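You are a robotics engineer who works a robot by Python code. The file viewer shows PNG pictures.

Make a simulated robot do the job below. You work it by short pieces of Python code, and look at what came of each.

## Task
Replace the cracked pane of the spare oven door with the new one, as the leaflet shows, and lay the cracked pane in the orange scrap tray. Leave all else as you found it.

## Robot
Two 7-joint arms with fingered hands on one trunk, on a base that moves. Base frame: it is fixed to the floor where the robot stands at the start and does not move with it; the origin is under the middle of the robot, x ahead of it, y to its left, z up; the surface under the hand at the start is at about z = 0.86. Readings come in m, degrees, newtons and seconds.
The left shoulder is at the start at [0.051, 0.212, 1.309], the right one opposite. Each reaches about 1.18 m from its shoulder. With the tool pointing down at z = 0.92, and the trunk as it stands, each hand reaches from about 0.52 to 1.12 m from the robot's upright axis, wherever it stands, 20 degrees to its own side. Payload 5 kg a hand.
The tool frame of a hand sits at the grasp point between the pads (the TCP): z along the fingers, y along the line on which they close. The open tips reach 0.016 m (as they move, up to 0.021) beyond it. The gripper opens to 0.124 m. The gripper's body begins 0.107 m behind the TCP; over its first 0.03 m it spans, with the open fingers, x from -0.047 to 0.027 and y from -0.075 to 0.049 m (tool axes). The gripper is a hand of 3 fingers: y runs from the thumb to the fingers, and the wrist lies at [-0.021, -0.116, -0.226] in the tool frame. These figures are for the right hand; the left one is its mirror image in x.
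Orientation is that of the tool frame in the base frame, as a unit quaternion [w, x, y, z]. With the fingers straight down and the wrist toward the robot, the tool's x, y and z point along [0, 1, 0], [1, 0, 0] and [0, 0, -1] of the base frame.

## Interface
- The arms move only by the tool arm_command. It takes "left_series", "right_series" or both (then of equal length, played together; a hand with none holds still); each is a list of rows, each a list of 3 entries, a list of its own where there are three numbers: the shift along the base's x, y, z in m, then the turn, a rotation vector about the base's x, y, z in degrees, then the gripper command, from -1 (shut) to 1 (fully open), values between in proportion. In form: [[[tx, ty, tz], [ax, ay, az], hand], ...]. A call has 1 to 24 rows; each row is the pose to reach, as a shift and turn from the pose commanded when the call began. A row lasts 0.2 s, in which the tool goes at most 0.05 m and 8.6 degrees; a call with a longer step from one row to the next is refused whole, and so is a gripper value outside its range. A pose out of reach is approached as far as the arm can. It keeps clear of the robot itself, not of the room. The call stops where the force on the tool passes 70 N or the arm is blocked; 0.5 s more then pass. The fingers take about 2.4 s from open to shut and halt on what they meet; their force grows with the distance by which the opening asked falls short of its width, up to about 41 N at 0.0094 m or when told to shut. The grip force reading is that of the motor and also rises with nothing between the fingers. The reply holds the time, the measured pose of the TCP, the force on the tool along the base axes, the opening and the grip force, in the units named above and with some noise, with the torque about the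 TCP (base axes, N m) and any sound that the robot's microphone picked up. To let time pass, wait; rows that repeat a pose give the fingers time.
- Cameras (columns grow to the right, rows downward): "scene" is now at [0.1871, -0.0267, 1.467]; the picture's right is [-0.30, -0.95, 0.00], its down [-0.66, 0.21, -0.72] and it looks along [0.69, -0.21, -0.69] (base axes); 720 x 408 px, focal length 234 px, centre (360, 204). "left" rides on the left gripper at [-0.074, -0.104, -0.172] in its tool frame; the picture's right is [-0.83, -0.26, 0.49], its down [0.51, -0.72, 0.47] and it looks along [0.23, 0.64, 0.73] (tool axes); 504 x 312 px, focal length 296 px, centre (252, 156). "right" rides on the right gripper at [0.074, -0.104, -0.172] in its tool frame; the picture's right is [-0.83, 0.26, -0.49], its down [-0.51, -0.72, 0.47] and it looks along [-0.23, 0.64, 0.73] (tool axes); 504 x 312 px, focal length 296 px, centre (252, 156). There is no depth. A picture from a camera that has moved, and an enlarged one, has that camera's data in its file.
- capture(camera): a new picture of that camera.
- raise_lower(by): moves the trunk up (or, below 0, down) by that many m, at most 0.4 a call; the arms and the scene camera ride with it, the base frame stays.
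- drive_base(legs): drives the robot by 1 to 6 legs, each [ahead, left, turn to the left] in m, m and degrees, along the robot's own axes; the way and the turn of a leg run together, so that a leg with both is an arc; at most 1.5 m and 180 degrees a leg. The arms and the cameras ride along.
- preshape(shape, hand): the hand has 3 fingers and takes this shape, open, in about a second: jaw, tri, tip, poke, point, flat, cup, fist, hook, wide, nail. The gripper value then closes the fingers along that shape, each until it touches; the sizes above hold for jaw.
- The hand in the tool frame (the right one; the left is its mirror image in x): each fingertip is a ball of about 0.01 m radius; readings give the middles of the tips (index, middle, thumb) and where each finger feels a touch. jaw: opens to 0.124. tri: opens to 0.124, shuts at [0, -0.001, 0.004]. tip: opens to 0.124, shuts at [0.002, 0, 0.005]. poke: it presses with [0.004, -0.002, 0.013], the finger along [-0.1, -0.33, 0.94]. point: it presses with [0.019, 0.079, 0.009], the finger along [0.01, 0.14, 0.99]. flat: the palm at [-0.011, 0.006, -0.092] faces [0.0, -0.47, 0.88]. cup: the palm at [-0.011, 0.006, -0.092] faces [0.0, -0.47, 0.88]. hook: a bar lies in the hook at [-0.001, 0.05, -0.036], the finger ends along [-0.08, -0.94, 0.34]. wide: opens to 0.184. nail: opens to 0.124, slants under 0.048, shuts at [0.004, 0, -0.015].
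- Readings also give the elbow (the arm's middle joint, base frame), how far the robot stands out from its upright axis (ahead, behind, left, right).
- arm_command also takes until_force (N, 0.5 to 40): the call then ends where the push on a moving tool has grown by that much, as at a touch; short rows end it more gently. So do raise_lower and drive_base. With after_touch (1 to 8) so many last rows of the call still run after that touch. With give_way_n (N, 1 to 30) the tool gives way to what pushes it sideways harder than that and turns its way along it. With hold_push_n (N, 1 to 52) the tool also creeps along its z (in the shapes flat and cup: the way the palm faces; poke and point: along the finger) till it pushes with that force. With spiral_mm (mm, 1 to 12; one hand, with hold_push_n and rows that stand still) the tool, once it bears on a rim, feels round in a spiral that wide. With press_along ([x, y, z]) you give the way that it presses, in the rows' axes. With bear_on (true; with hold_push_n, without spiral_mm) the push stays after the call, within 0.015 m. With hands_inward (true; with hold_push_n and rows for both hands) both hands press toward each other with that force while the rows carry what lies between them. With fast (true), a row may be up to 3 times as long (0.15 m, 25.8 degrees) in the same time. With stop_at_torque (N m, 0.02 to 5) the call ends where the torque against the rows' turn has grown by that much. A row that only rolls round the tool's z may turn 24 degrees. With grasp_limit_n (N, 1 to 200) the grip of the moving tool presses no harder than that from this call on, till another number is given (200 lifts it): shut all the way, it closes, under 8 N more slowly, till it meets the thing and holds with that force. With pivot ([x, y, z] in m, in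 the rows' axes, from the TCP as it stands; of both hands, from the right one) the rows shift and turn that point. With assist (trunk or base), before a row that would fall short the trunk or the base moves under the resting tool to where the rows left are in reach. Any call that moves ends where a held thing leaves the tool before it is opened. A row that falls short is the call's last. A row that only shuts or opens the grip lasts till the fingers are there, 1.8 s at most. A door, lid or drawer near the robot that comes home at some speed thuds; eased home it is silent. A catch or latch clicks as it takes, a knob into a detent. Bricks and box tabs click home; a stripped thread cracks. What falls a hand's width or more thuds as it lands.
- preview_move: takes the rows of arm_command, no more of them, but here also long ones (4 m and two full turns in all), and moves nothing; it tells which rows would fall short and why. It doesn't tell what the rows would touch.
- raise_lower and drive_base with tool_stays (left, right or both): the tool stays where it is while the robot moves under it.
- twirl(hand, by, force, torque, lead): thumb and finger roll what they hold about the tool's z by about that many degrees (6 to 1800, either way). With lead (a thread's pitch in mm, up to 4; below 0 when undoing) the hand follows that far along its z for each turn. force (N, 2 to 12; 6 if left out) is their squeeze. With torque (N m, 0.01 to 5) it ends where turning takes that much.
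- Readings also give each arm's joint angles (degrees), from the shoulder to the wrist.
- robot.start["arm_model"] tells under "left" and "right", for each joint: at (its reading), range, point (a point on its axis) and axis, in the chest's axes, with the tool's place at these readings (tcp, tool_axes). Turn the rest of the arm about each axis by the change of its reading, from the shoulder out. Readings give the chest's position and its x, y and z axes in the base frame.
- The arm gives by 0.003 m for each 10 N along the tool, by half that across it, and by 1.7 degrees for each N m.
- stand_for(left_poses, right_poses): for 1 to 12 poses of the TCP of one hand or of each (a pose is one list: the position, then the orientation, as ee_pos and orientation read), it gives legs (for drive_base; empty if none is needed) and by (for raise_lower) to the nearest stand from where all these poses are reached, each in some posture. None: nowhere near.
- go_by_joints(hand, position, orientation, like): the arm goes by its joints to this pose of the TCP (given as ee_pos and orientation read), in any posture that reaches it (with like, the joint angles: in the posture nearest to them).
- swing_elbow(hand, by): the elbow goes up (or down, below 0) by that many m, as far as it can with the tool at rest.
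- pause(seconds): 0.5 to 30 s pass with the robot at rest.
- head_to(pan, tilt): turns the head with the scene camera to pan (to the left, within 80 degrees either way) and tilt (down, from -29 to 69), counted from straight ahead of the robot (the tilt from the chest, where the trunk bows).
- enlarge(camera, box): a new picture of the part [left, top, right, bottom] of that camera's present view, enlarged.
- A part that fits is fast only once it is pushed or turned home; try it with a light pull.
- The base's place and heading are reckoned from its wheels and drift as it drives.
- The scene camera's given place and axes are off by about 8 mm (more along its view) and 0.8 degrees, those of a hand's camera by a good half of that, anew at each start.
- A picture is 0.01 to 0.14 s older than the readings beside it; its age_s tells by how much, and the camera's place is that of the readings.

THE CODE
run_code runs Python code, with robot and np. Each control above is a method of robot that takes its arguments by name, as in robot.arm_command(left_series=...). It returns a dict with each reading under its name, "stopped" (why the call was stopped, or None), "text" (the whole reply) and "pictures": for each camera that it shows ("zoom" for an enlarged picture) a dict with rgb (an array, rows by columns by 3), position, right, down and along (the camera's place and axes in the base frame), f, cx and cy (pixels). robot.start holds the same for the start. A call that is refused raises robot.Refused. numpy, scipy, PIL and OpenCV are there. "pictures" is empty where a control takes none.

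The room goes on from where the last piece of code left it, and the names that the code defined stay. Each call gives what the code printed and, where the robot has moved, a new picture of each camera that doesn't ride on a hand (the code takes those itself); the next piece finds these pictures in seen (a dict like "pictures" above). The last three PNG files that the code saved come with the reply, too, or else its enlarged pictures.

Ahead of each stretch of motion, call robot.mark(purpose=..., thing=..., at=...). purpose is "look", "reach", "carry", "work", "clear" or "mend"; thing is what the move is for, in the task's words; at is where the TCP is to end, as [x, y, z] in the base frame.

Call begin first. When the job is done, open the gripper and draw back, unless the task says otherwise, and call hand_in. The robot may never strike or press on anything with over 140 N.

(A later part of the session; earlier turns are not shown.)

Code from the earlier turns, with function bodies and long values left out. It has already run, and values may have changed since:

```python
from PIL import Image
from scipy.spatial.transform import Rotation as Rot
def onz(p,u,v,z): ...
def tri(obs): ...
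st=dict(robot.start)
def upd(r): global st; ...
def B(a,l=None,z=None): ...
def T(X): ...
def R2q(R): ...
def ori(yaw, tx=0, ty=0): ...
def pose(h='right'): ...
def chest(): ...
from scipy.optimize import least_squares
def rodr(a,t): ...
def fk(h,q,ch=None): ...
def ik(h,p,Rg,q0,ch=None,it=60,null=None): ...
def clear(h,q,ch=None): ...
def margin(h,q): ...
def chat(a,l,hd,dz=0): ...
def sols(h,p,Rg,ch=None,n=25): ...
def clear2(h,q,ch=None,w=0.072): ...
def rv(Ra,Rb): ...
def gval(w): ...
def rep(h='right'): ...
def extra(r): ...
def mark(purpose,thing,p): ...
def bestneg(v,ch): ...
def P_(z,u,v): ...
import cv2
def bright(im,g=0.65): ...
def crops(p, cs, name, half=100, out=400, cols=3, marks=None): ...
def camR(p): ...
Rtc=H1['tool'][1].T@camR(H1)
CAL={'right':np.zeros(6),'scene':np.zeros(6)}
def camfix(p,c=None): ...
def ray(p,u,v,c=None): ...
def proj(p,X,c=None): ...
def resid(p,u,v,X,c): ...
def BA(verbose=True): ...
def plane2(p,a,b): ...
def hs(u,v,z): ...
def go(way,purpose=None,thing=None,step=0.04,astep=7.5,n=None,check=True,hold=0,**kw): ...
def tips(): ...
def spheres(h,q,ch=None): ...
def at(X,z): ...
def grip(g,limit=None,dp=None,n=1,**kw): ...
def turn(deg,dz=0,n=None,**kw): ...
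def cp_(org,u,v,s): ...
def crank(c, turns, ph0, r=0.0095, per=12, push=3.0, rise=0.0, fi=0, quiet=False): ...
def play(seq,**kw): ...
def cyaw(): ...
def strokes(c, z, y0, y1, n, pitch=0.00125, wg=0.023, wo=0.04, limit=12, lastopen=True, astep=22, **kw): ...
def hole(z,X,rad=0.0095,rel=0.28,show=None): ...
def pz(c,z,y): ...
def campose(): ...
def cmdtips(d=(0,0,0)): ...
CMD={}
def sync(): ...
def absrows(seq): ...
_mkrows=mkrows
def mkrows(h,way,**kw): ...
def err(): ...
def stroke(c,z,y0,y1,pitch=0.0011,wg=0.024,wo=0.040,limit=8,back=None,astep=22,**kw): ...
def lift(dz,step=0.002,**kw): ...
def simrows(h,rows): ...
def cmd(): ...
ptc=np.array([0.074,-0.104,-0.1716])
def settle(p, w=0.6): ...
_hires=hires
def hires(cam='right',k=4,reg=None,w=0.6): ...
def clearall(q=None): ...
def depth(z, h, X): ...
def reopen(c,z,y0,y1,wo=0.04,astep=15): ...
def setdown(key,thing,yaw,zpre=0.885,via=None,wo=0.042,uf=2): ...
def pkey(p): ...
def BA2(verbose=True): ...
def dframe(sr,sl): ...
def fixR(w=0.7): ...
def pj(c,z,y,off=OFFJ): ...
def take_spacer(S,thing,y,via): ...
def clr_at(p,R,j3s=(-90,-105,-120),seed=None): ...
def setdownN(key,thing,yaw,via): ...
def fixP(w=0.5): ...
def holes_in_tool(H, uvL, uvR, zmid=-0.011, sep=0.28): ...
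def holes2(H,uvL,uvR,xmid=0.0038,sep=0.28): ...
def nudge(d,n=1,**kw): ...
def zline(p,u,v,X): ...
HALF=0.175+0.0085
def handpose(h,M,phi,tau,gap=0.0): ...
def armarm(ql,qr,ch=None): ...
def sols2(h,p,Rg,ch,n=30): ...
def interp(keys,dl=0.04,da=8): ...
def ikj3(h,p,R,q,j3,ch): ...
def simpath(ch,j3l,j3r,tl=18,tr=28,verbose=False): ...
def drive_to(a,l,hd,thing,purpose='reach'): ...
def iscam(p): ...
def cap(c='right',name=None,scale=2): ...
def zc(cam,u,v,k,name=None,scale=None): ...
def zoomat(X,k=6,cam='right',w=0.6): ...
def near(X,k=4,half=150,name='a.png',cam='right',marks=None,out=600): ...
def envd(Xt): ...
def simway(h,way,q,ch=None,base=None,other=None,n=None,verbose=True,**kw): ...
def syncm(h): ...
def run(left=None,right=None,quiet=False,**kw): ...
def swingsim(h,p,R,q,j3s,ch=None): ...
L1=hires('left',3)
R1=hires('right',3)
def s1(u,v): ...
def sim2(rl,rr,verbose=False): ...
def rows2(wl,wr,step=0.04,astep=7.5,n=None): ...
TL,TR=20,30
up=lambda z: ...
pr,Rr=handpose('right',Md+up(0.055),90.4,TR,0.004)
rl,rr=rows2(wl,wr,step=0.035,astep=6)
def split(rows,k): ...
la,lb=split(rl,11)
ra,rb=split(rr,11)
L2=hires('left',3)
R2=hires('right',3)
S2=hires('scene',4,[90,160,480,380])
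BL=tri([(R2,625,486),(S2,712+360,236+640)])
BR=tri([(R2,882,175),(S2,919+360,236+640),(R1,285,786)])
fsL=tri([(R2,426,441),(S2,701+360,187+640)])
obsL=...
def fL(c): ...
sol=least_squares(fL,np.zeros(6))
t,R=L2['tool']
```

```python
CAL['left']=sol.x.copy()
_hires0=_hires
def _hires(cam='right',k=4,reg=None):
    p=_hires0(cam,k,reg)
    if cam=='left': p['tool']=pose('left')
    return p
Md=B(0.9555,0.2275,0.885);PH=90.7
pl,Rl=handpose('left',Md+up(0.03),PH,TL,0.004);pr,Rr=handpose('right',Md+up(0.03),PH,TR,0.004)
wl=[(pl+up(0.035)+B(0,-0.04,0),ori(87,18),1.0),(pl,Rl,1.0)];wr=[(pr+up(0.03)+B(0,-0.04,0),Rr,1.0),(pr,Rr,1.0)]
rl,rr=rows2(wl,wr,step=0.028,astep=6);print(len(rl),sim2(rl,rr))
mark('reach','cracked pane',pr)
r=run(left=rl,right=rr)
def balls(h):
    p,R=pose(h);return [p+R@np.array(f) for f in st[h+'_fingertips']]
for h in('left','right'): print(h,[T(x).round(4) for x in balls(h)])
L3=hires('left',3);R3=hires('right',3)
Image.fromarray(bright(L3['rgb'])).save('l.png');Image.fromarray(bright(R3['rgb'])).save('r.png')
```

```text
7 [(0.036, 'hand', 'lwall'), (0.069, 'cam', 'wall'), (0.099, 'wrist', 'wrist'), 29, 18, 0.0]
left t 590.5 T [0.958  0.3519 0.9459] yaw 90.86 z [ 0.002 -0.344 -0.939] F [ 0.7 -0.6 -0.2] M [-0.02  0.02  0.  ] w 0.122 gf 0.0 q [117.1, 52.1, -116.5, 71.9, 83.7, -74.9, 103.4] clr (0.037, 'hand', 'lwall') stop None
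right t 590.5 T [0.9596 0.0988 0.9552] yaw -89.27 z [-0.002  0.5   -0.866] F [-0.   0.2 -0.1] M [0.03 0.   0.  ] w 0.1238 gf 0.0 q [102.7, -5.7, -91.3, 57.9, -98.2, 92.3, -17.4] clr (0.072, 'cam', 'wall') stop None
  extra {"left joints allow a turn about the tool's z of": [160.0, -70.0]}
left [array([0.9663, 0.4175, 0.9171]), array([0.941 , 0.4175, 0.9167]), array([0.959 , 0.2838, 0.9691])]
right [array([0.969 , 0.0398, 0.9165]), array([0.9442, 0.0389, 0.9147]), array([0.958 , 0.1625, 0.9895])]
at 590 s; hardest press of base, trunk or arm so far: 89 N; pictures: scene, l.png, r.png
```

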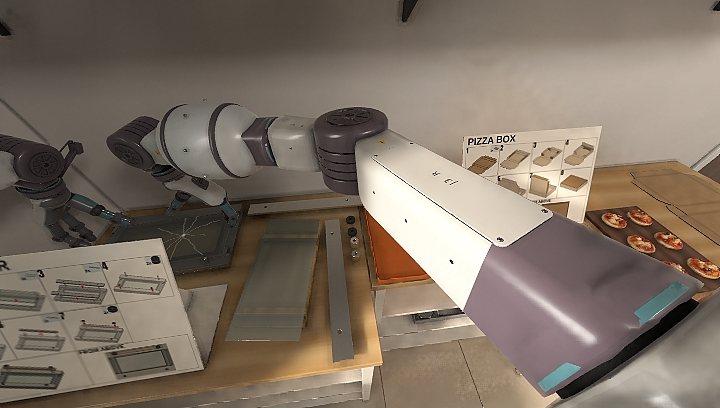

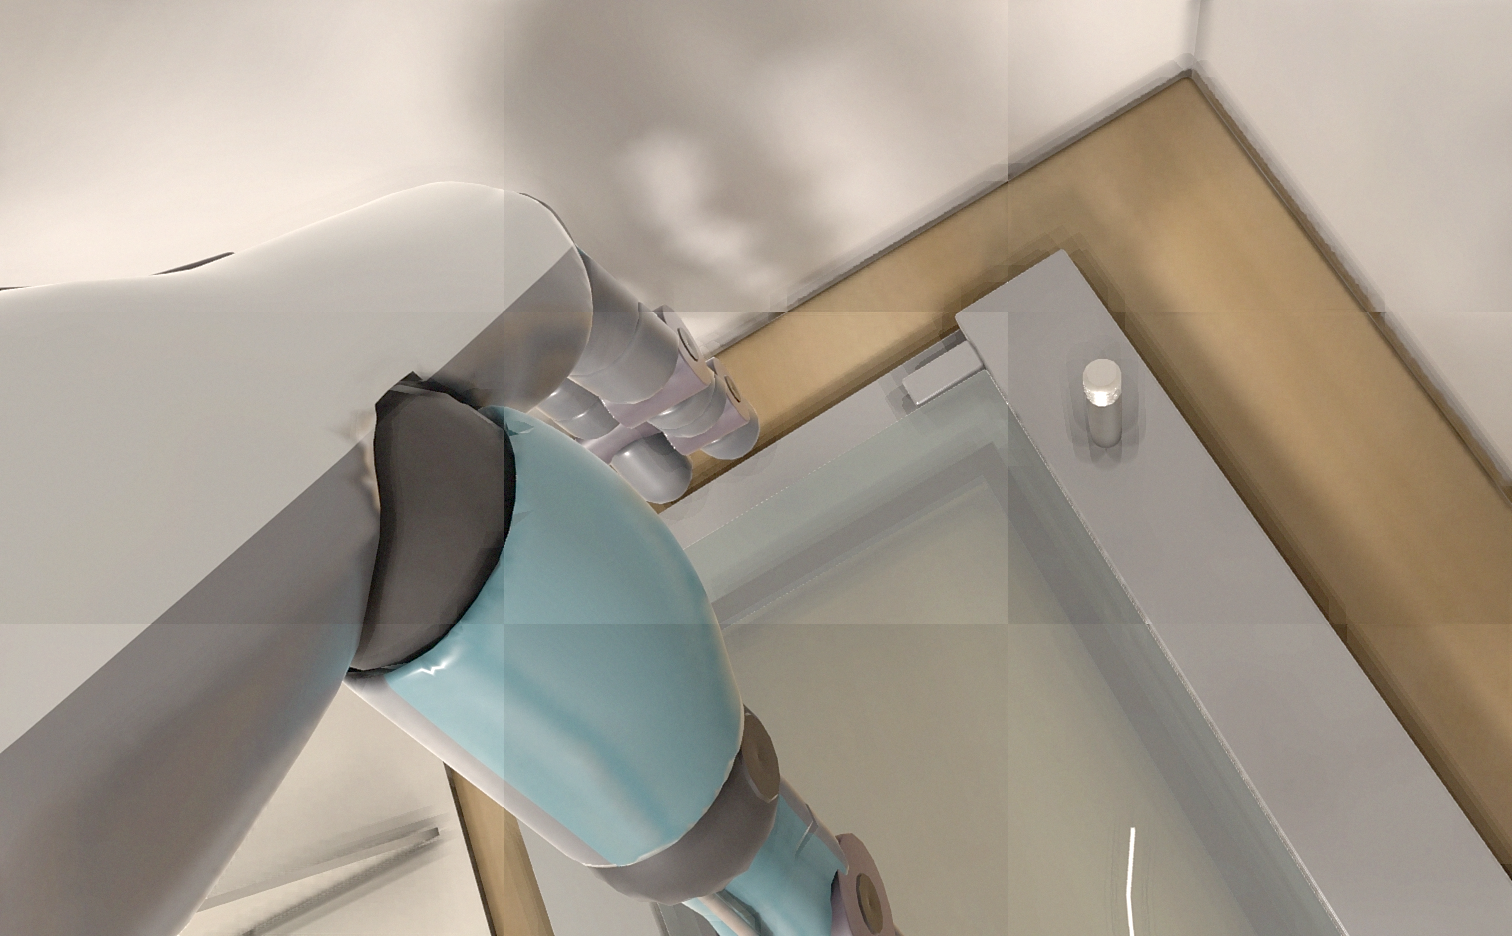

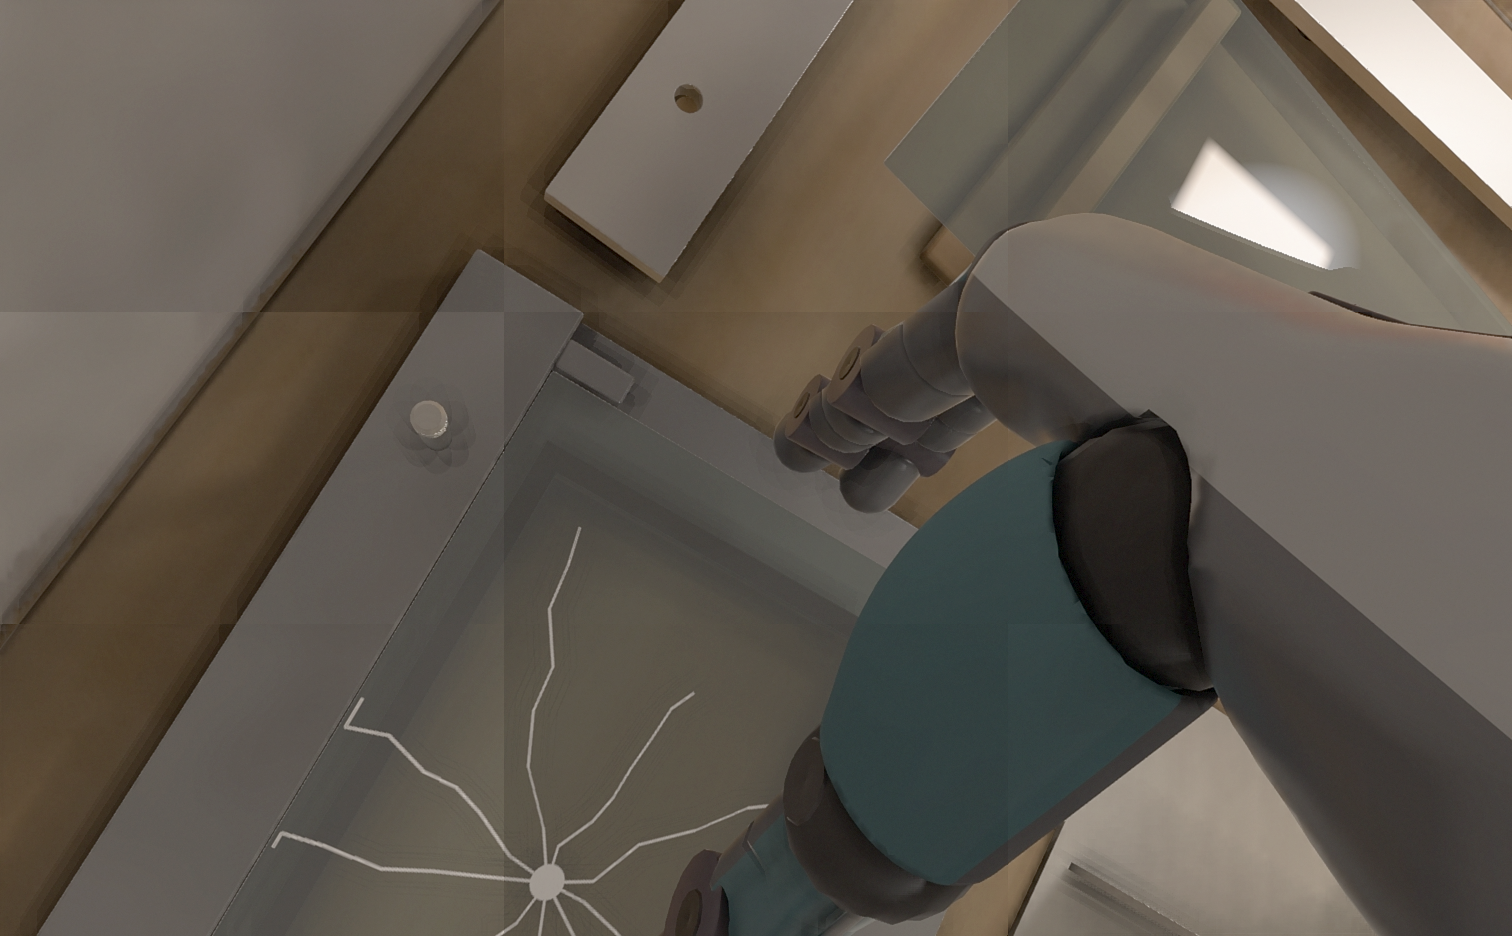

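```python
for k,o in {'SR':[(R2,81,874),(R3,428,417)],'pFR':[(R2,283,725),(R3,553,372)],'ce':[(R2,305,876),(R3,580,528)],'rail':[(R2,313,667),(R3,583,314)],'rail2':[(R2,203,618),(R3,479,249)],'BL':[(R2,625,486),(R3,884,162)],'fsL':[(R2,426,441),(R3,688,98)]}.items():
    X,e=tri(o);print(k,T(X).round(4),np.round(e,4))
print('R3 on z: SR',T(onz(R3,428,417,0.9438)).round(4),'pFR',T(onz(R3,553,372,0.8843)).round(4),'edge',T(onz(R3,880,575,0.8843)).round(4),'cc',T(onz(R3,547,882,0.8848)).round(4),'ce',T(onz(R3,580,528,0.8848)).round(4))
tl3=L3['tool'];ftl=[np.array([-0.0086,0.0697,0.004]),np.array([0.0162,0.071,0.0051])];print(st['left_fingertips'])
ftl=[np.array(f) for f in st['left_fingertips'][:2]]
cc=onz(R3,547,882,0.8848);ce=onz(R3,580,528,0.8848)
def fL(x):
    c=x[:6];SL,pF,c2,r1=x[6:].reshape(4,3)
    Rc=camR(L3)@(Rtc*np.array([[-1],[1],[1]])*np.array([-1,1,1])).T;tc=np.array(L3['position'])-Rc@(ptc*[-1,1,1])
    o=[(L2,789,142,SL),(L3,1101,374,SL),(L2,762,210,pF),(L3,987,371,pF),(L2,893,446,c2),(L3,1133,828,c2),(L2,744,186,r1),(L3,956,317,r1),(L2,960,715,cc),(L2,1307,895,ce),
       (L1,904,605,BL[0]),(L1,1433,602,BR[0]),(L1,871,489,fsL[0]),(S2,476,832.9,SL),(S2,469,905.7,pF),(S2,627,911,c2)]
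    res=[(proj(p,X,c if p['cam']=='left' else None)-[u,v])/4 for p,u,v,X in o]
    res+=[(proj(L3,tc+Rc@f,c)-uv)/1.5 for f,uv in zip(ftl,[(728,429),(661,472)])]
    return np.r_[np.concatenate(res),c[:3]/0.005,c[3:]/0.009,(SL[2]-0.9438)/0.001,(pF[2]-0.8843)/0.001,(c2[2]-0.8848)/0.001,(r1[2]-0.886)/0.001]
x0=np.r_[CAL['left'],B(1.055,0.367,0.9438),B(1.036,0.403,0.8843),B(1.0,0.28,0.885),B(1.037,0.423,0.886)]
sol=least_squares(fL,x0);print(sol.x[:6].round(4),[T(x).round(4) for x in sol.x[6:].reshape(4,3)]);print(sol.fun.round(1))
CAL['left']=sol.x[:6].copy()
print('L3 on z: SL',T(onz(L3,1101,374,0.9438)).round(4),'pFL',T(onz(L3,987,371,0.8843)).round(4),'edge',T(onz(L3,700,540,0.8843)).round(4))
```

```text
SR [1.0599 0.0893 0.9384] [0.0003 0.0003]
pFR [1.0413 0.0539 0.8771] [0.0002 0.0002]
ce [1.0101 0.0919 0.8804] [0. 0.]
rail [1.0429 0.0333 0.8787] [0.0002 0.0002]
rail2 [1.0791 0.0339 0.8807] [0.0001 0.0001]
BL [ 0.9829 -0.0707  0.8807] [0.0002 0.0002]
fsL [ 1.051  -0.0499  0.8754] [0. 0.]
R3 on z: SR [1.059  0.0896 0.9438] pFR [1.0414 0.0551 0.8843] edge [0.9156 0.0566 0.8843] cc [0.9663 0.1868 0.8848] ce [1.0105 0.0921 0.8848]
[[-0.0093, 0.0713, 0.0045], [0.016, 0.0718, 0.0049], [0.0, -0.072, 0.0017]]
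[-0.0051  0.0018 -0.0006  0.0037 -0.0008 -0.0078] [array([1.0541, 0.3699, 0.9436]), array([1.0356, 0.4049, 0.8844]), array([1.0085, 0.2777, 0.8847]), array([1.0364, 0.4237, 0.8859])]
[ 0.3 -0.4 -0.2  0.3  0.9  0.3 -0.5 -0.2  0.3 -0.1 -0.3  0.1 -0.2 -0.2  0.1  0.1  1.2 -0.2  1.   0.3 -0.9 -0.6 -1.2 -0.6  0.8 -0.4 -0.4 -0.5 -0.2 -0.2 -0.1
 -0.3  1.   0.2 -1.3  0.2 -1.   0.4 -0.1  0.4 -0.1 -0.9 -0.2  0.1 -0.1 -0.1]
L3 on z: SL [1.0544 0.37   0.9438] pFL [1.036  0.4045 0.8843] edge [0.9314 0.4032 0.8843]
at 590 s; hardest press of base, trunk or arm so far: 89 N; pictures: none, as the robot has not moved
```

```python
Md=B(0.9565,0.2288,0.885);PH=90.8
def tgt(M,ph,gap,tl=None,tr=None): return handpose('left',M,ph,tl or TL,gap),handpose('right',M,ph,tr or TR,gap)
def both(M,ph,gap,n=None,step=0.02,astep=5,dzl=0,dzr=0,hold=0,**kw):
    (pl,Rl),(pr,Rr)=tgt(M,ph,gap)
    rl,rr=rows2([(pl+up(dzl),Rl,1.0)],[(pr+up(dzr),Rr,1.0)],step=step,astep=astep,n=n)
    rl+=[rl[-1]]*hold;rr+=[rr[-1]]*hold
    return run(left=rl,right=rr,**kw)
def rb():
    for h in('left','right'): print(h,[T(x).round(4).tolist() for x in balls(h)[:2]],'touch',r.get(h+'_touch'),'tips',st[h+'_fingertips'][:2])
mark('reach','cracked pane',tgt(Md,PH,0.004)[1][0])
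r=both(Md+up(0.008),PH,0.004,step=0.012)
r=both(Md+up(-0.003),PH,0.004,n=6,until_force=2)
rb()
```

```text
left t 591.4 T [0.9582 0.3499 0.9229] yaw 90.86 z [ 0.002 -0.344 -0.939] F [-0.4 -0.4 -0.2] M [0.05 0.01 0.03] w 0.122 gf 0.0 q [116.4, 51.4, -117.9, 71.0, 84.2, -72.8, 103.7] clr (0.035, 'fore', 'leaf') stop None
right t 591.4 T [0.9623 0.099  0.9329] yaw -89.17 z [-0.004  0.5   -0.866] F [ 0.2  0.  -0.3] M [ 0.01 -0.01 -0.02] w 0.1238 gf 0.1 q [101.7, -6.1, -92.0, 56.8, -99.0, 91.1, -18.0] clr (0.07, 'cam', 'wall') stop None
  extra {"left joints allow a turn about the tool's z of": [150.0, -60.0]}
left t 593.2 T [0.9584 0.3523 0.9119] yaw 90.86 z [ 0.002 -0.34  -0.94 ] F [-0.3 -0.1  1. ] M [ 0.06 -0.   -0.01] w 0.122 gf 0.0 q [115.4, 51.2, -117.8, 70.6, 83.8, -72.1, 103.8] clr (0.026, 'fore', 'leaf') stop stopped in row 6 (left hand): the force on the tool changed by as much as was asked; the commanded pose now lies on the row's line, as far along as the tool got
right t 593.2 T [0.9615 0.1002 0.9239] yaw -89.19 z [-0.006  0.498 -0.867] F [ 0.5  0.2 -0.1] M [-0.03  0.01  0.  ] w 0.1238 gf 0.0 q [101.1, -6.4, -92.3, 56.0, -99.3, 90.5, -18.2] clr (0.069, 'cam', 'wall') stop stopped in row 6 (left hand): the force on the tool changed by as much as was asked; the commanded pose now lies on the row's line, as far along as the tool got
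  extra {'left_touch': [None, [0.0102, 0.0744, 0.0157], None], "left joints allow a turn about the tool's z of": [150.0, -60.0], 'stopped in row 6 (left hand)': "the force on the tool changed by as much as was asked; the commanded pose now lies on the row's line, as far along as the tool got"}
left [[0.9667, 0.418, 0.8834], [0.9414, 0.4179, 0.8829]] touch [None, [0.0102, 0.0744, 0.0157], None] tips [[-0.0093, 0.0713, 0.0045], [0.016, 0.0718, 0.0049]]
right [[0.971, 0.0411, 0.8853], [0.9462, 0.0401, 0.8836]] touch None tips [[0.0086, 0.0706, 0.004], [-0.0162, 0.072, 0.0051]]
at 593 s; hardest press of base, trunk or arm so far: 89 N; pictures: scene
```

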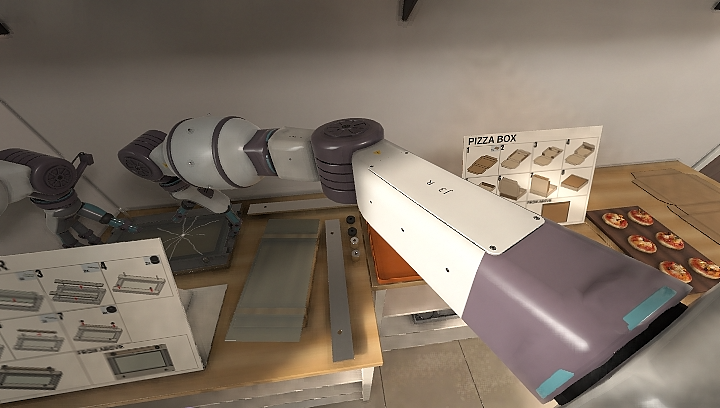

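```python
DF={'right':np.array([0.0248,-0.0014,-0.0011]),'left':np.array([0.0253,0.0005,0.0004])}
RF={h:Rot.align_vectors([[1,0,0]],[DF[h]/np.linalg.norm(DF[h])])[0].as_matrix() for h in DF};RF['left']=np.eye(3)
FT={'right':np.array([-0.0038,0.0713,0.0046]),'left':np.array([0.0033,0.0715,0.0047])}
def handpose(h,M,phi,tau,gap=0.0):
    psi=phi if h=='left' else phi-180
    R=ori(psi,tau)@RF[h];u=B(np.cos(np.radians(psi)),np.sin(np.radians(psi)),0)
    return M+u*(HALF+gap)-R@FT[h],R
pr,Rr=handpose('right',Md+up(-0.0005),PH,TR,0.004)
rr=_mkrows('right',[(pr,Rr,1.0)],base=CMD['right'],n=2)
t_,a_,g_=rr[-1]
rr+=[[[t_[0],t_[1],t_[2]-0.001*k],a_,g_] for k in range(1,6)]
print(sim2(None,rr))
r=run(right=rr,until_force=2);rb()
```

```text
[(0.026, 'fore', 'leaf'), (0.05, 'cam', 'wall'), (0.12, 'wrist', 'wrist'), 29, 15, 0.0]
right t 594.6 T [0.9647 0.1012 0.9225] yaw -93.05 z [-0.045  0.5   -0.865] F [-0.1  0.7  0.4] M [-0.02  0.02  0.03] w 0.1238 gf 0.3 q [100.7, -7.9, -91.1, 51.2, -96.8, 92.0, -20.4] clr (0.052, 'cam', 'wall') stop stopped in row 4 (right hand): the force on the tool changed by as much as was asked; the commanded pose now lies on the row's line, as far along as the tool got
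  extra {'left_touch': [None, [0.0091, 0.0754, 0.0162], None], 'stopped in row 4 (right hand)': "the force on the tool changed by as much as was asked; the commanded pose now lies on the row's line, as far along as the tool got"}
left [[0.9669, 0.4179, 0.8835], [0.9427, 0.4181, 0.8827]] touch [None, [0.0091, 0.0754, 0.0162], None] tips [[-0.0093, 0.0713, 0.0045], [0.0148, 0.0721, 0.0051]]
right [[0.9699, 0.0419, 0.8833], [0.945, 0.0417, 0.8832]] touch None tips [[0.0086, 0.0706, 0.004], [-0.0162, 0.072, 0.0051]]
at 595 s; hardest press of base, trunk or arm so far: 89 N; pictures: scene
```

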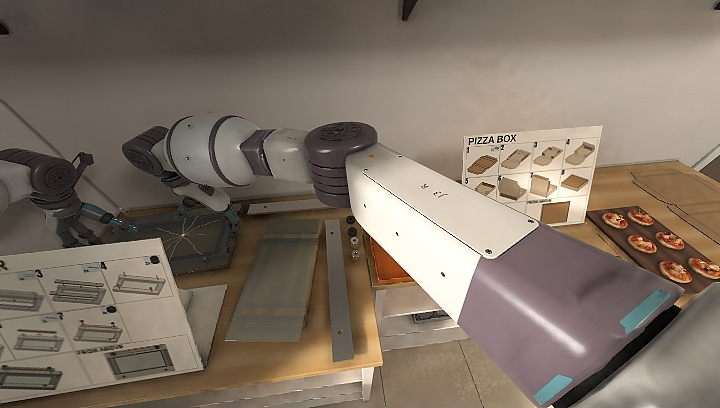

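```python
U=lambda ph:B(np.cos(np.radians(ph)),np.sin(np.radians(ph)),0)
def mv2(dl,dr,n=3,hold=2,**kw):
    rl=[[[float(x) for x in dl*(i+1)/n],[0,0,0],1.0] for i in range(n)];rr=[[[float(x) for x in dr*(i+1)/n],[0,0,0],1.0] for i in range(n)]
    r=run(left=rl+[rl[-1]]*hold,right=rr+[rr[-1]]*hold,quiet=True,**kw)
    frep(r);return r
def frep(r):
    for h in('left','right'):
        print(h,'F',T(r.get(h+'_mean force',r[h+'_force'])).round(1),'M',T(r[h+'_wrist_torque']).round(2),[T(x).round(4).tolist() for x in balls(h)[:2]],'tips',st[h+'_fingertips'][:2],'touch',r.get(h+'_touch'),'gf',r[h+'_gripper_force'],clear(h,st[h+'_joint angles']))
    if r['stopped']: print('STOP',r['stopped'])
    if r.get('heard'): print('heard',r['heard'])
mark('work','cracked pane',cmd()+U(PH)*0.012)
r=mv2(-U(PH)*0.0085,U(PH)*0.007,n=4)
```

```text
left F [-0.2  2.9 -0.2] M [0.02 0.   0.02] [[0.9679, 0.4122, 0.8839], [0.9434, 0.4123, 0.8839]] tips [[-0.0094, 0.0728, 0.004], [0.0151, 0.0733, 0.0039]] touch [[-0.0094, 0.0642, 0.0073], [0.0152, 0.0647, 0.007], None] gf 0.1 (0.026, 'fore', 'leaf')
right F [-0.4 -3.3  1.5] M [-0.19  0.09  0.  ] [[0.972, 0.0456, 0.8835], [0.9473, 0.0456, 0.8835]] tips [[0.0092, 0.0718, 0.0036], [-0.0154, 0.0729, 0.0047]] touch [[0.0084, 0.0649, 0.0077], [-0.0139, 0.0698, 0.011], None] gf 0.0 (0.051, 'cam', 'wall')
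at 596 s; hardest press of base, trunk or arm so far: 89 N; pictures: scene
```

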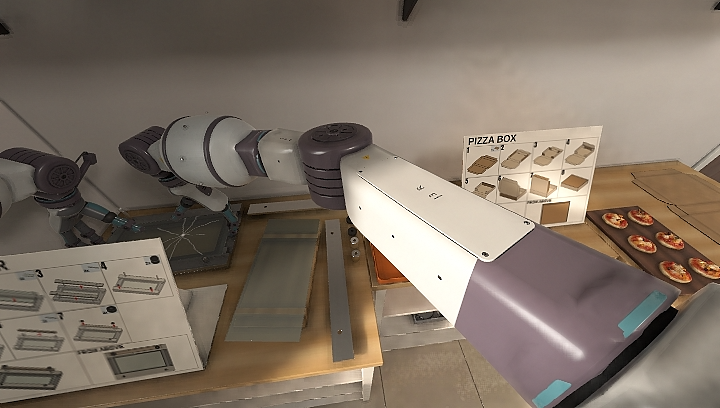

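```python
r=mv2(-U(PH)*0.009,U(PH)*0.009,n=4)
```

```text
left F [-0.2 10.5  7.9] M [ 0.83 -0.02  0.02] [[0.9685, 0.3988, 0.8911], [0.9443, 0.4091, 0.8898]] tips [[-0.0088, 0.0635, 0.0055], [0.0153, 0.0741, 0.0033]] touch [[-0.011, 0.07, 0.0134], [0.0152, 0.0718, 0.011], None] gf 0.1 (0.03, 'fore', 'leaf')
right F [ -0.6 -13.6  -0.7] M [-0.61 -0.02  0.11] [[0.9723, 0.0472, 0.8867], [0.9483, 0.0475, 0.8867]] tips [[0.0091, 0.0726, 0.0025], [-0.0149, 0.0734, 0.0038]] touch [[0.0093, 0.0674, 0.0071], [-0.0162, 0.068, 0.0084], None] gf 0.1 (0.052, 'cam', 'wall')
at 600 s; hardest press of base, trunk or arm so far: 89 N; pictures: scene
```

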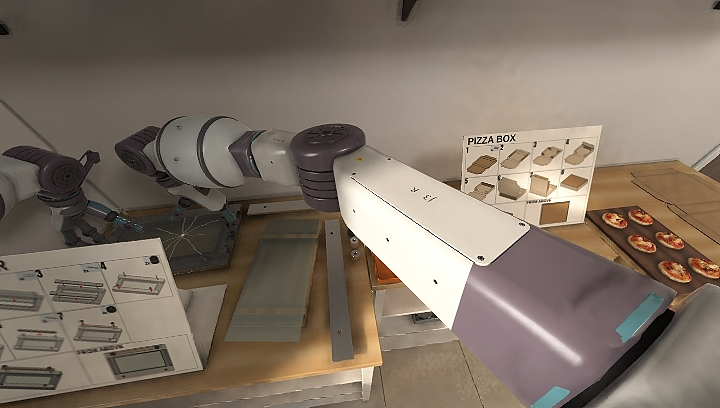

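```python
L4=hires('left',4,[160,80,400,220]);R4=hires('right',4,[120,80,330,220])
Image.fromarray(bright(L4['rgb'][320:880,700:1600])).resize((1440,896),Image.LANCZOS).save('l.png');Image.fromarray(bright(R4['rgb'][320:880,500:1400],0.55)).resize((1440,896),Image.LANCZOS).save('r.png')
print(T(CMD['left'][0]),T(pose('left')[0]),T(rv(CMD['left'][1],pose('left')[1])))
print(T(CMD['right'][0]),T(pose('right')[0]),T(rv(CMD['right'][1],pose('right')[1])))
```

```text
[0.9587 0.3348 0.9119] [0.9607 0.3401 0.9164] [ 1.4455 -0.3081  0.1965]
[0.9662 0.1167 0.9229] [0.9665 0.1096 0.9244] [-1.0896  0.113   0.2088]
at 603 s; hardest press of base, trunk or arm so far: 89 N; pictures: l.png, r.png
```

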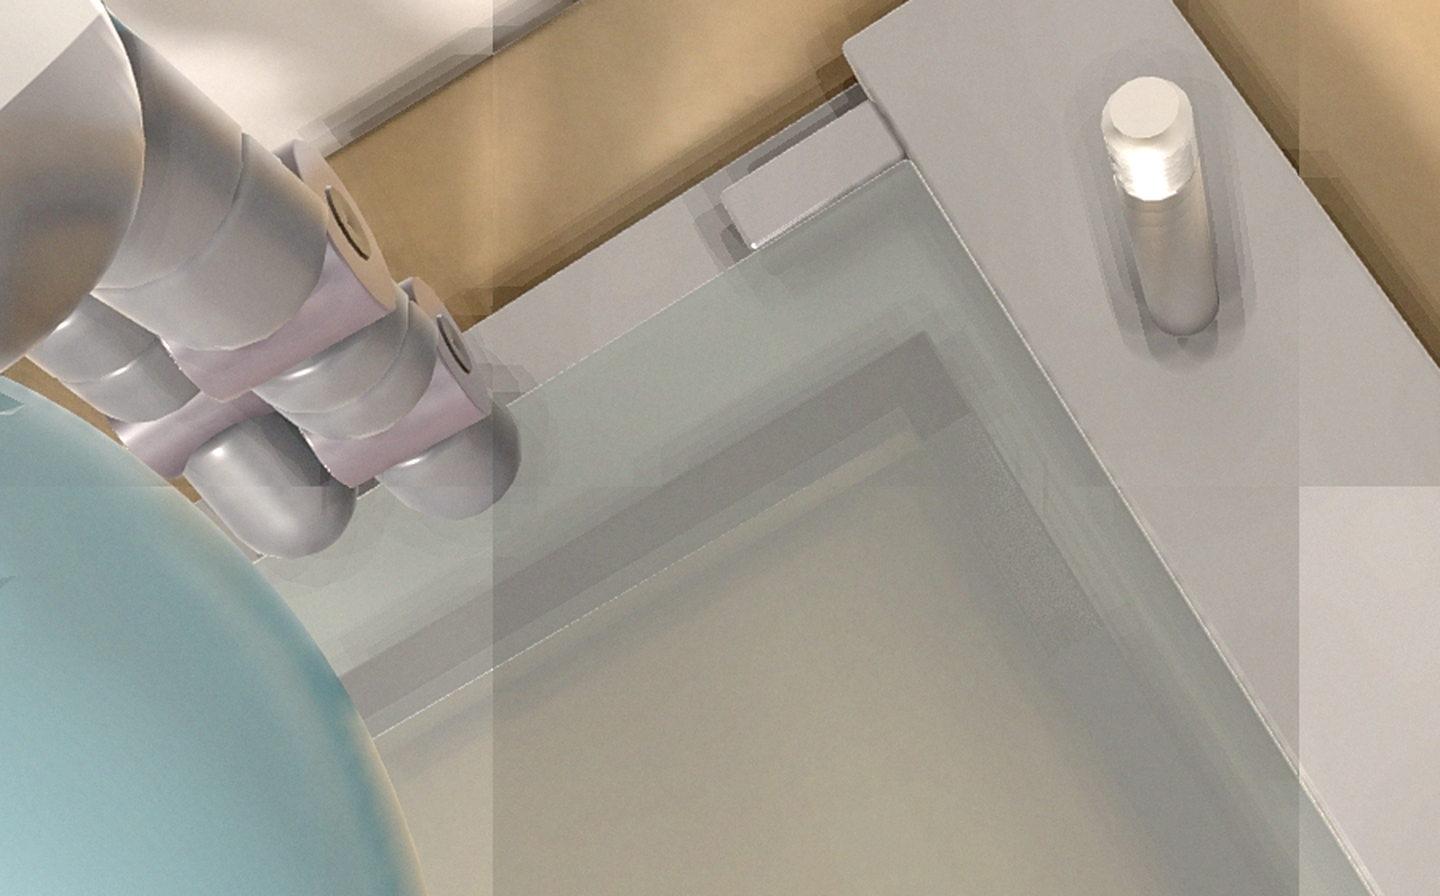

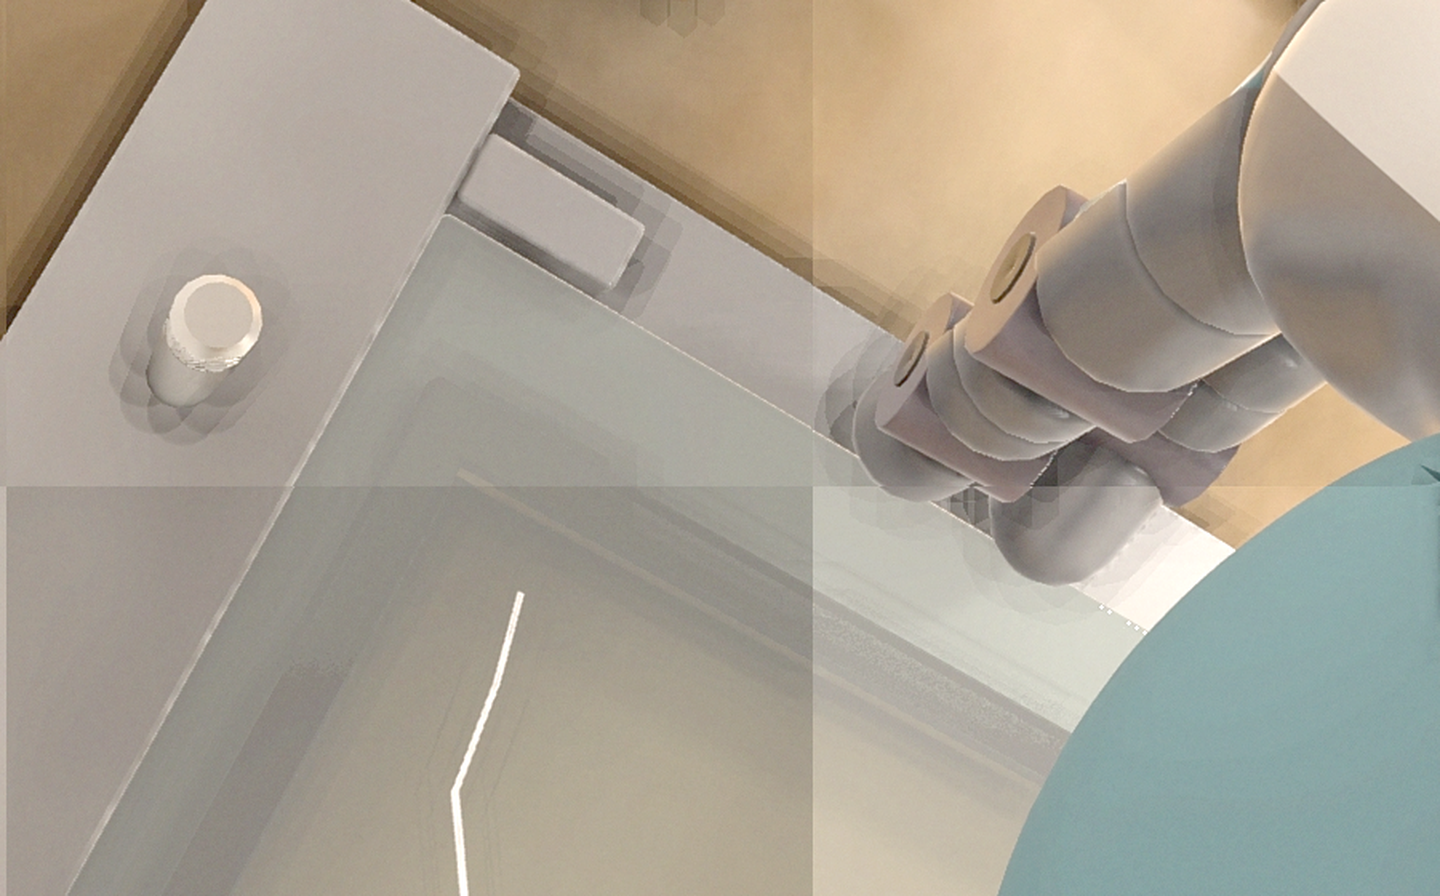

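```python
r=upd(robot.pause(seconds=0.6));frep(r)
S3=near([B(0.877,0.055,0.884),B(0.96,0.055,0.884),B(1.04,0.055,0.884)],k=6,half=90,name='a.png',cam='scene',out=500,marks=[])
```

```text
left F [ 1.3 12.   8.1] M [ 0.94  0.04 -0.13] [[0.9662, 0.3981, 0.8931], [0.942, 0.4062, 0.8909]] tips [[-0.0079, 0.0628, 0.0058], [0.0162, 0.0714, 0.0053]] touch [[-0.0123, 0.0693, 0.0139], [0.0158, 0.0717, 0.0122], None] gf 0.0 (0.03, 'fore', 'leaf')
right F [ 2.1 -9.9 10.1] M [-1.06  0.04  0.34] [[0.9729, 0.051, 0.8917], [0.9483, 0.0514, 0.8924]] tips [[0.0087, 0.0715, 0.0041], [-0.0159, 0.0717, 0.005]] touch [[0.0088, 0.0712, 0.0121], [-0.0172, 0.0728, 0.0142], None] gf 0.0 (0.052, 'cam', 'wall')
a.png origins [(1238, 1426), (1278, 1292), (1311, 1181)] scale 2.7777777777777777
at 606 s; hardest press of base, trunk or arm so far: 89 N; pictures: scene, a.png
```

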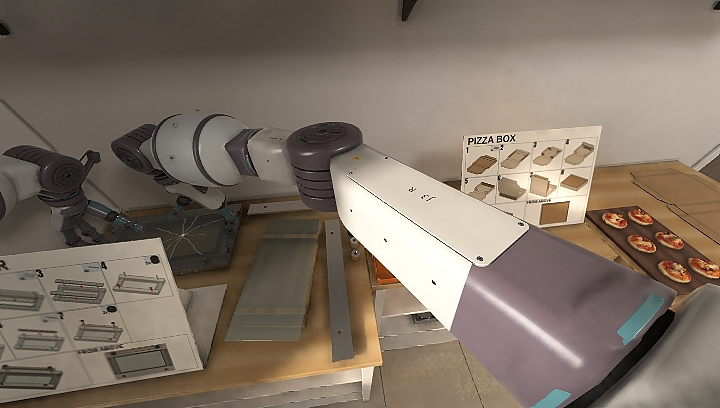

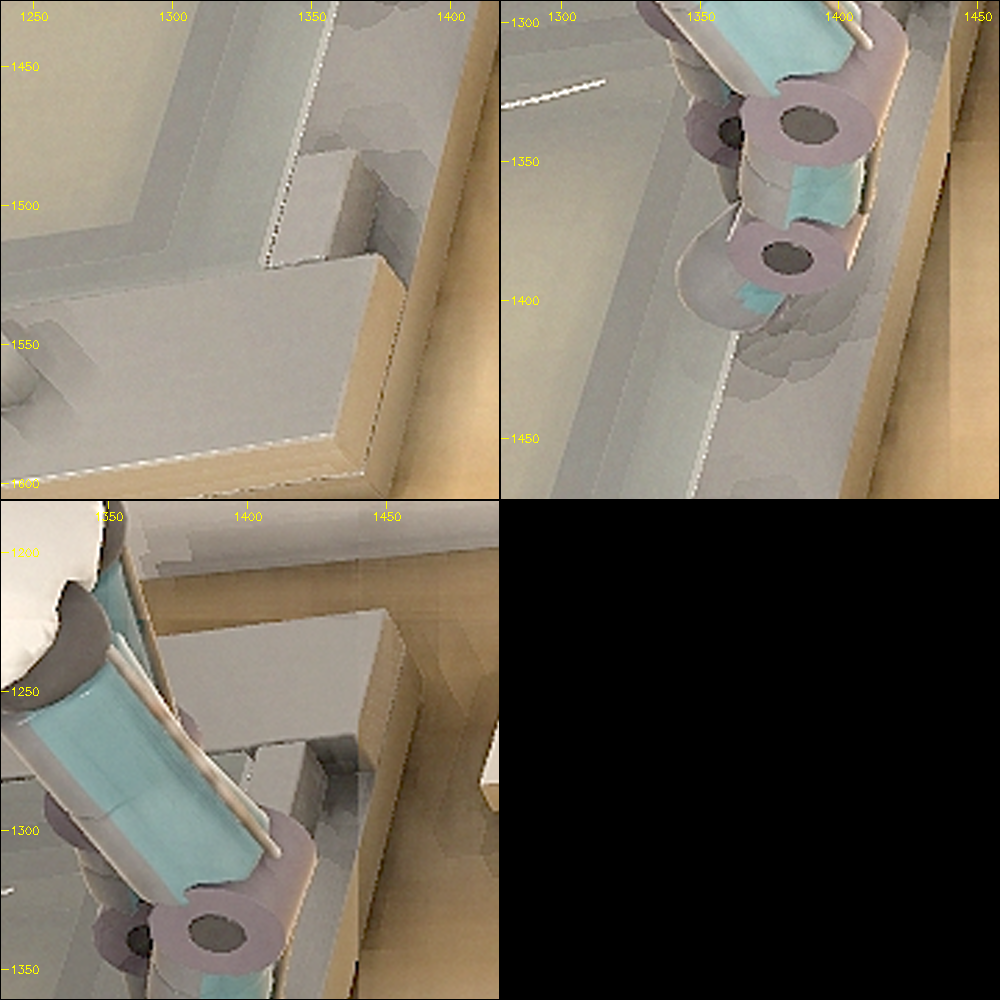

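```python
ql=np.array(st['left_joint angles']);qr=np.array(st['right_joint angles'])
for tl in (20,25,30,35):
    for d,dz in ((0,0),(-0.05,-0.014)):
        q,e=ik('left',*handpose('left',Md+U(PH)*d+up(dz),PH,tl,0.004),ql);print('L',tl,d,q.round(),round(e,4),clear('left',q))
for tr in (30,40,50,60,75):
    q,e=ik('right',*handpose('right',Md,PH,tr,0.004),qr);print('R',tr,q.round(),round(e,4),clear('right',q))
print('window edge L',T(onz(L3,993,443,0.8723)).round(4),T(onz(L3,985,473,0.86)).round(4),T(onz(L3,715,603,0.8723)).round(4),T(onz(L3,722,630,0.86)).round(4))
print('block',T(onz(R3,556,368,0.8857)).round(4),T(onz(R3,573,337,0.8857)).round(4),T(onz(R3,634,374,0.8857)).round(4),T(onz(R3,618,402,0.8857)).round(4))
```

```text
L 20 0 [ 115.   51. -117.   71.   84.  -72.  104.] 0.0 (0.027, 'fore', 'leaf')
L 20 -0.05 [ 115.   50. -118.   75.   82.  -72.  110.] 0.0 (0.018, 'fore', 'leaf')
L 25 0 [ 114.   52. -115.   68.   89.  -72.   99.] 0.0 (0.026, 'hand', 'lwall')
L 25 -0.05 [ 114.   51. -116.   73.   87.  -72.  106.] 0.0 (0.021, 'fore', 'leaf')
L 30 0 [ 113.   52. -114.   65.   94.  -72.   94.] 0.0 (0.016, 'hand', 'lwall')
L 30 -0.05 [ 113.   52. -114.   71.   92.  -71.  101.] 0.0 (0.022, 'fore', 'leaf')
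L 35 0 [ 112.   53. -112.   61.   99.  -73.   89.] 0.0 (0.006, 'hand', 'lwall')
L 35 -0.05 [ 112.   52. -112.   68.   97.  -72.   96.] 0.0 (0.021, 'fore', 'leaf')
R 30 [101.  -8. -91.  50. -97.  92. -21.] 0.0 (0.05, 'cam', 'wall')
R 40 [ 99.  -0. -88.  61. -96.  85. -19.] 0.0 (0.048, 'cam', 'wall')
R 50 [ 97.   6. -85.  69. -96.  78. -20.] 0.0001 (0.046, 'cam', 'wall')
R 60 [ 93.  12. -81.  75. -95.  70. -22.] 0.0 (0.044, 'cam', 'wall')
R 75 [ 86.  19. -76.  80. -93.  59. -28.] 0.0 (0.041, 'cam', 'wall')
window edge L [1.0269 0.3875 0.8723] [1.0201 0.3834 0.86  ] [0.923  0.3855 0.8723] [0.9168 0.3791 0.86  ]
block [1.0413 0.0539 0.8857] [1.0418 0.0429 0.8857] [1.0203 0.0427 0.8857] [1.0201 0.0529 0.8857]
at 606 s; hardest press of base, trunk or arm so far: 89 N; pictures: none, as the robot has not moved
```

```python
def enh(p,box,s):
    im=p['rgb'][box[1]:box[3],box[0]:box[2]].astype(float)
    lo,hi=np.percentile(im,3),np.percentile(im,97);im=np.clip((im-lo)/(hi-lo),0,1)*255
    return cv2.resize(im.astype(np.uint8),None,fx=s,fy=s,interpolation=cv2.INTER_CUBIC)
Image.fromarray(np.vstack([np.hstack([enh(L2,(660,160,900,360),3),enh(L3,(860,320,1100,520),3)]),np.hstack([enh(R3,(470,330,710,530),3),enh(R2,(220,660,460,860),3)])])).save('a.png')
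Image.fromarray(np.hstack([enh(S2,(800,820,980,1080),4),enh(S2,(400,870,580,1130),4)])).save('b.png')
X,e=tri([(L2,779,256),(L3,993,443),(L4,1278,528)]);print(T(X),e)
```

```text
[1.0265 0.3847 0.88  ] [0.00018016825901346308, 0.000775501063334266, 0.000925068534367352]
at 606 s; hardest press of base, trunk or arm so far: 89 N; pictures: a.png, b.png
```

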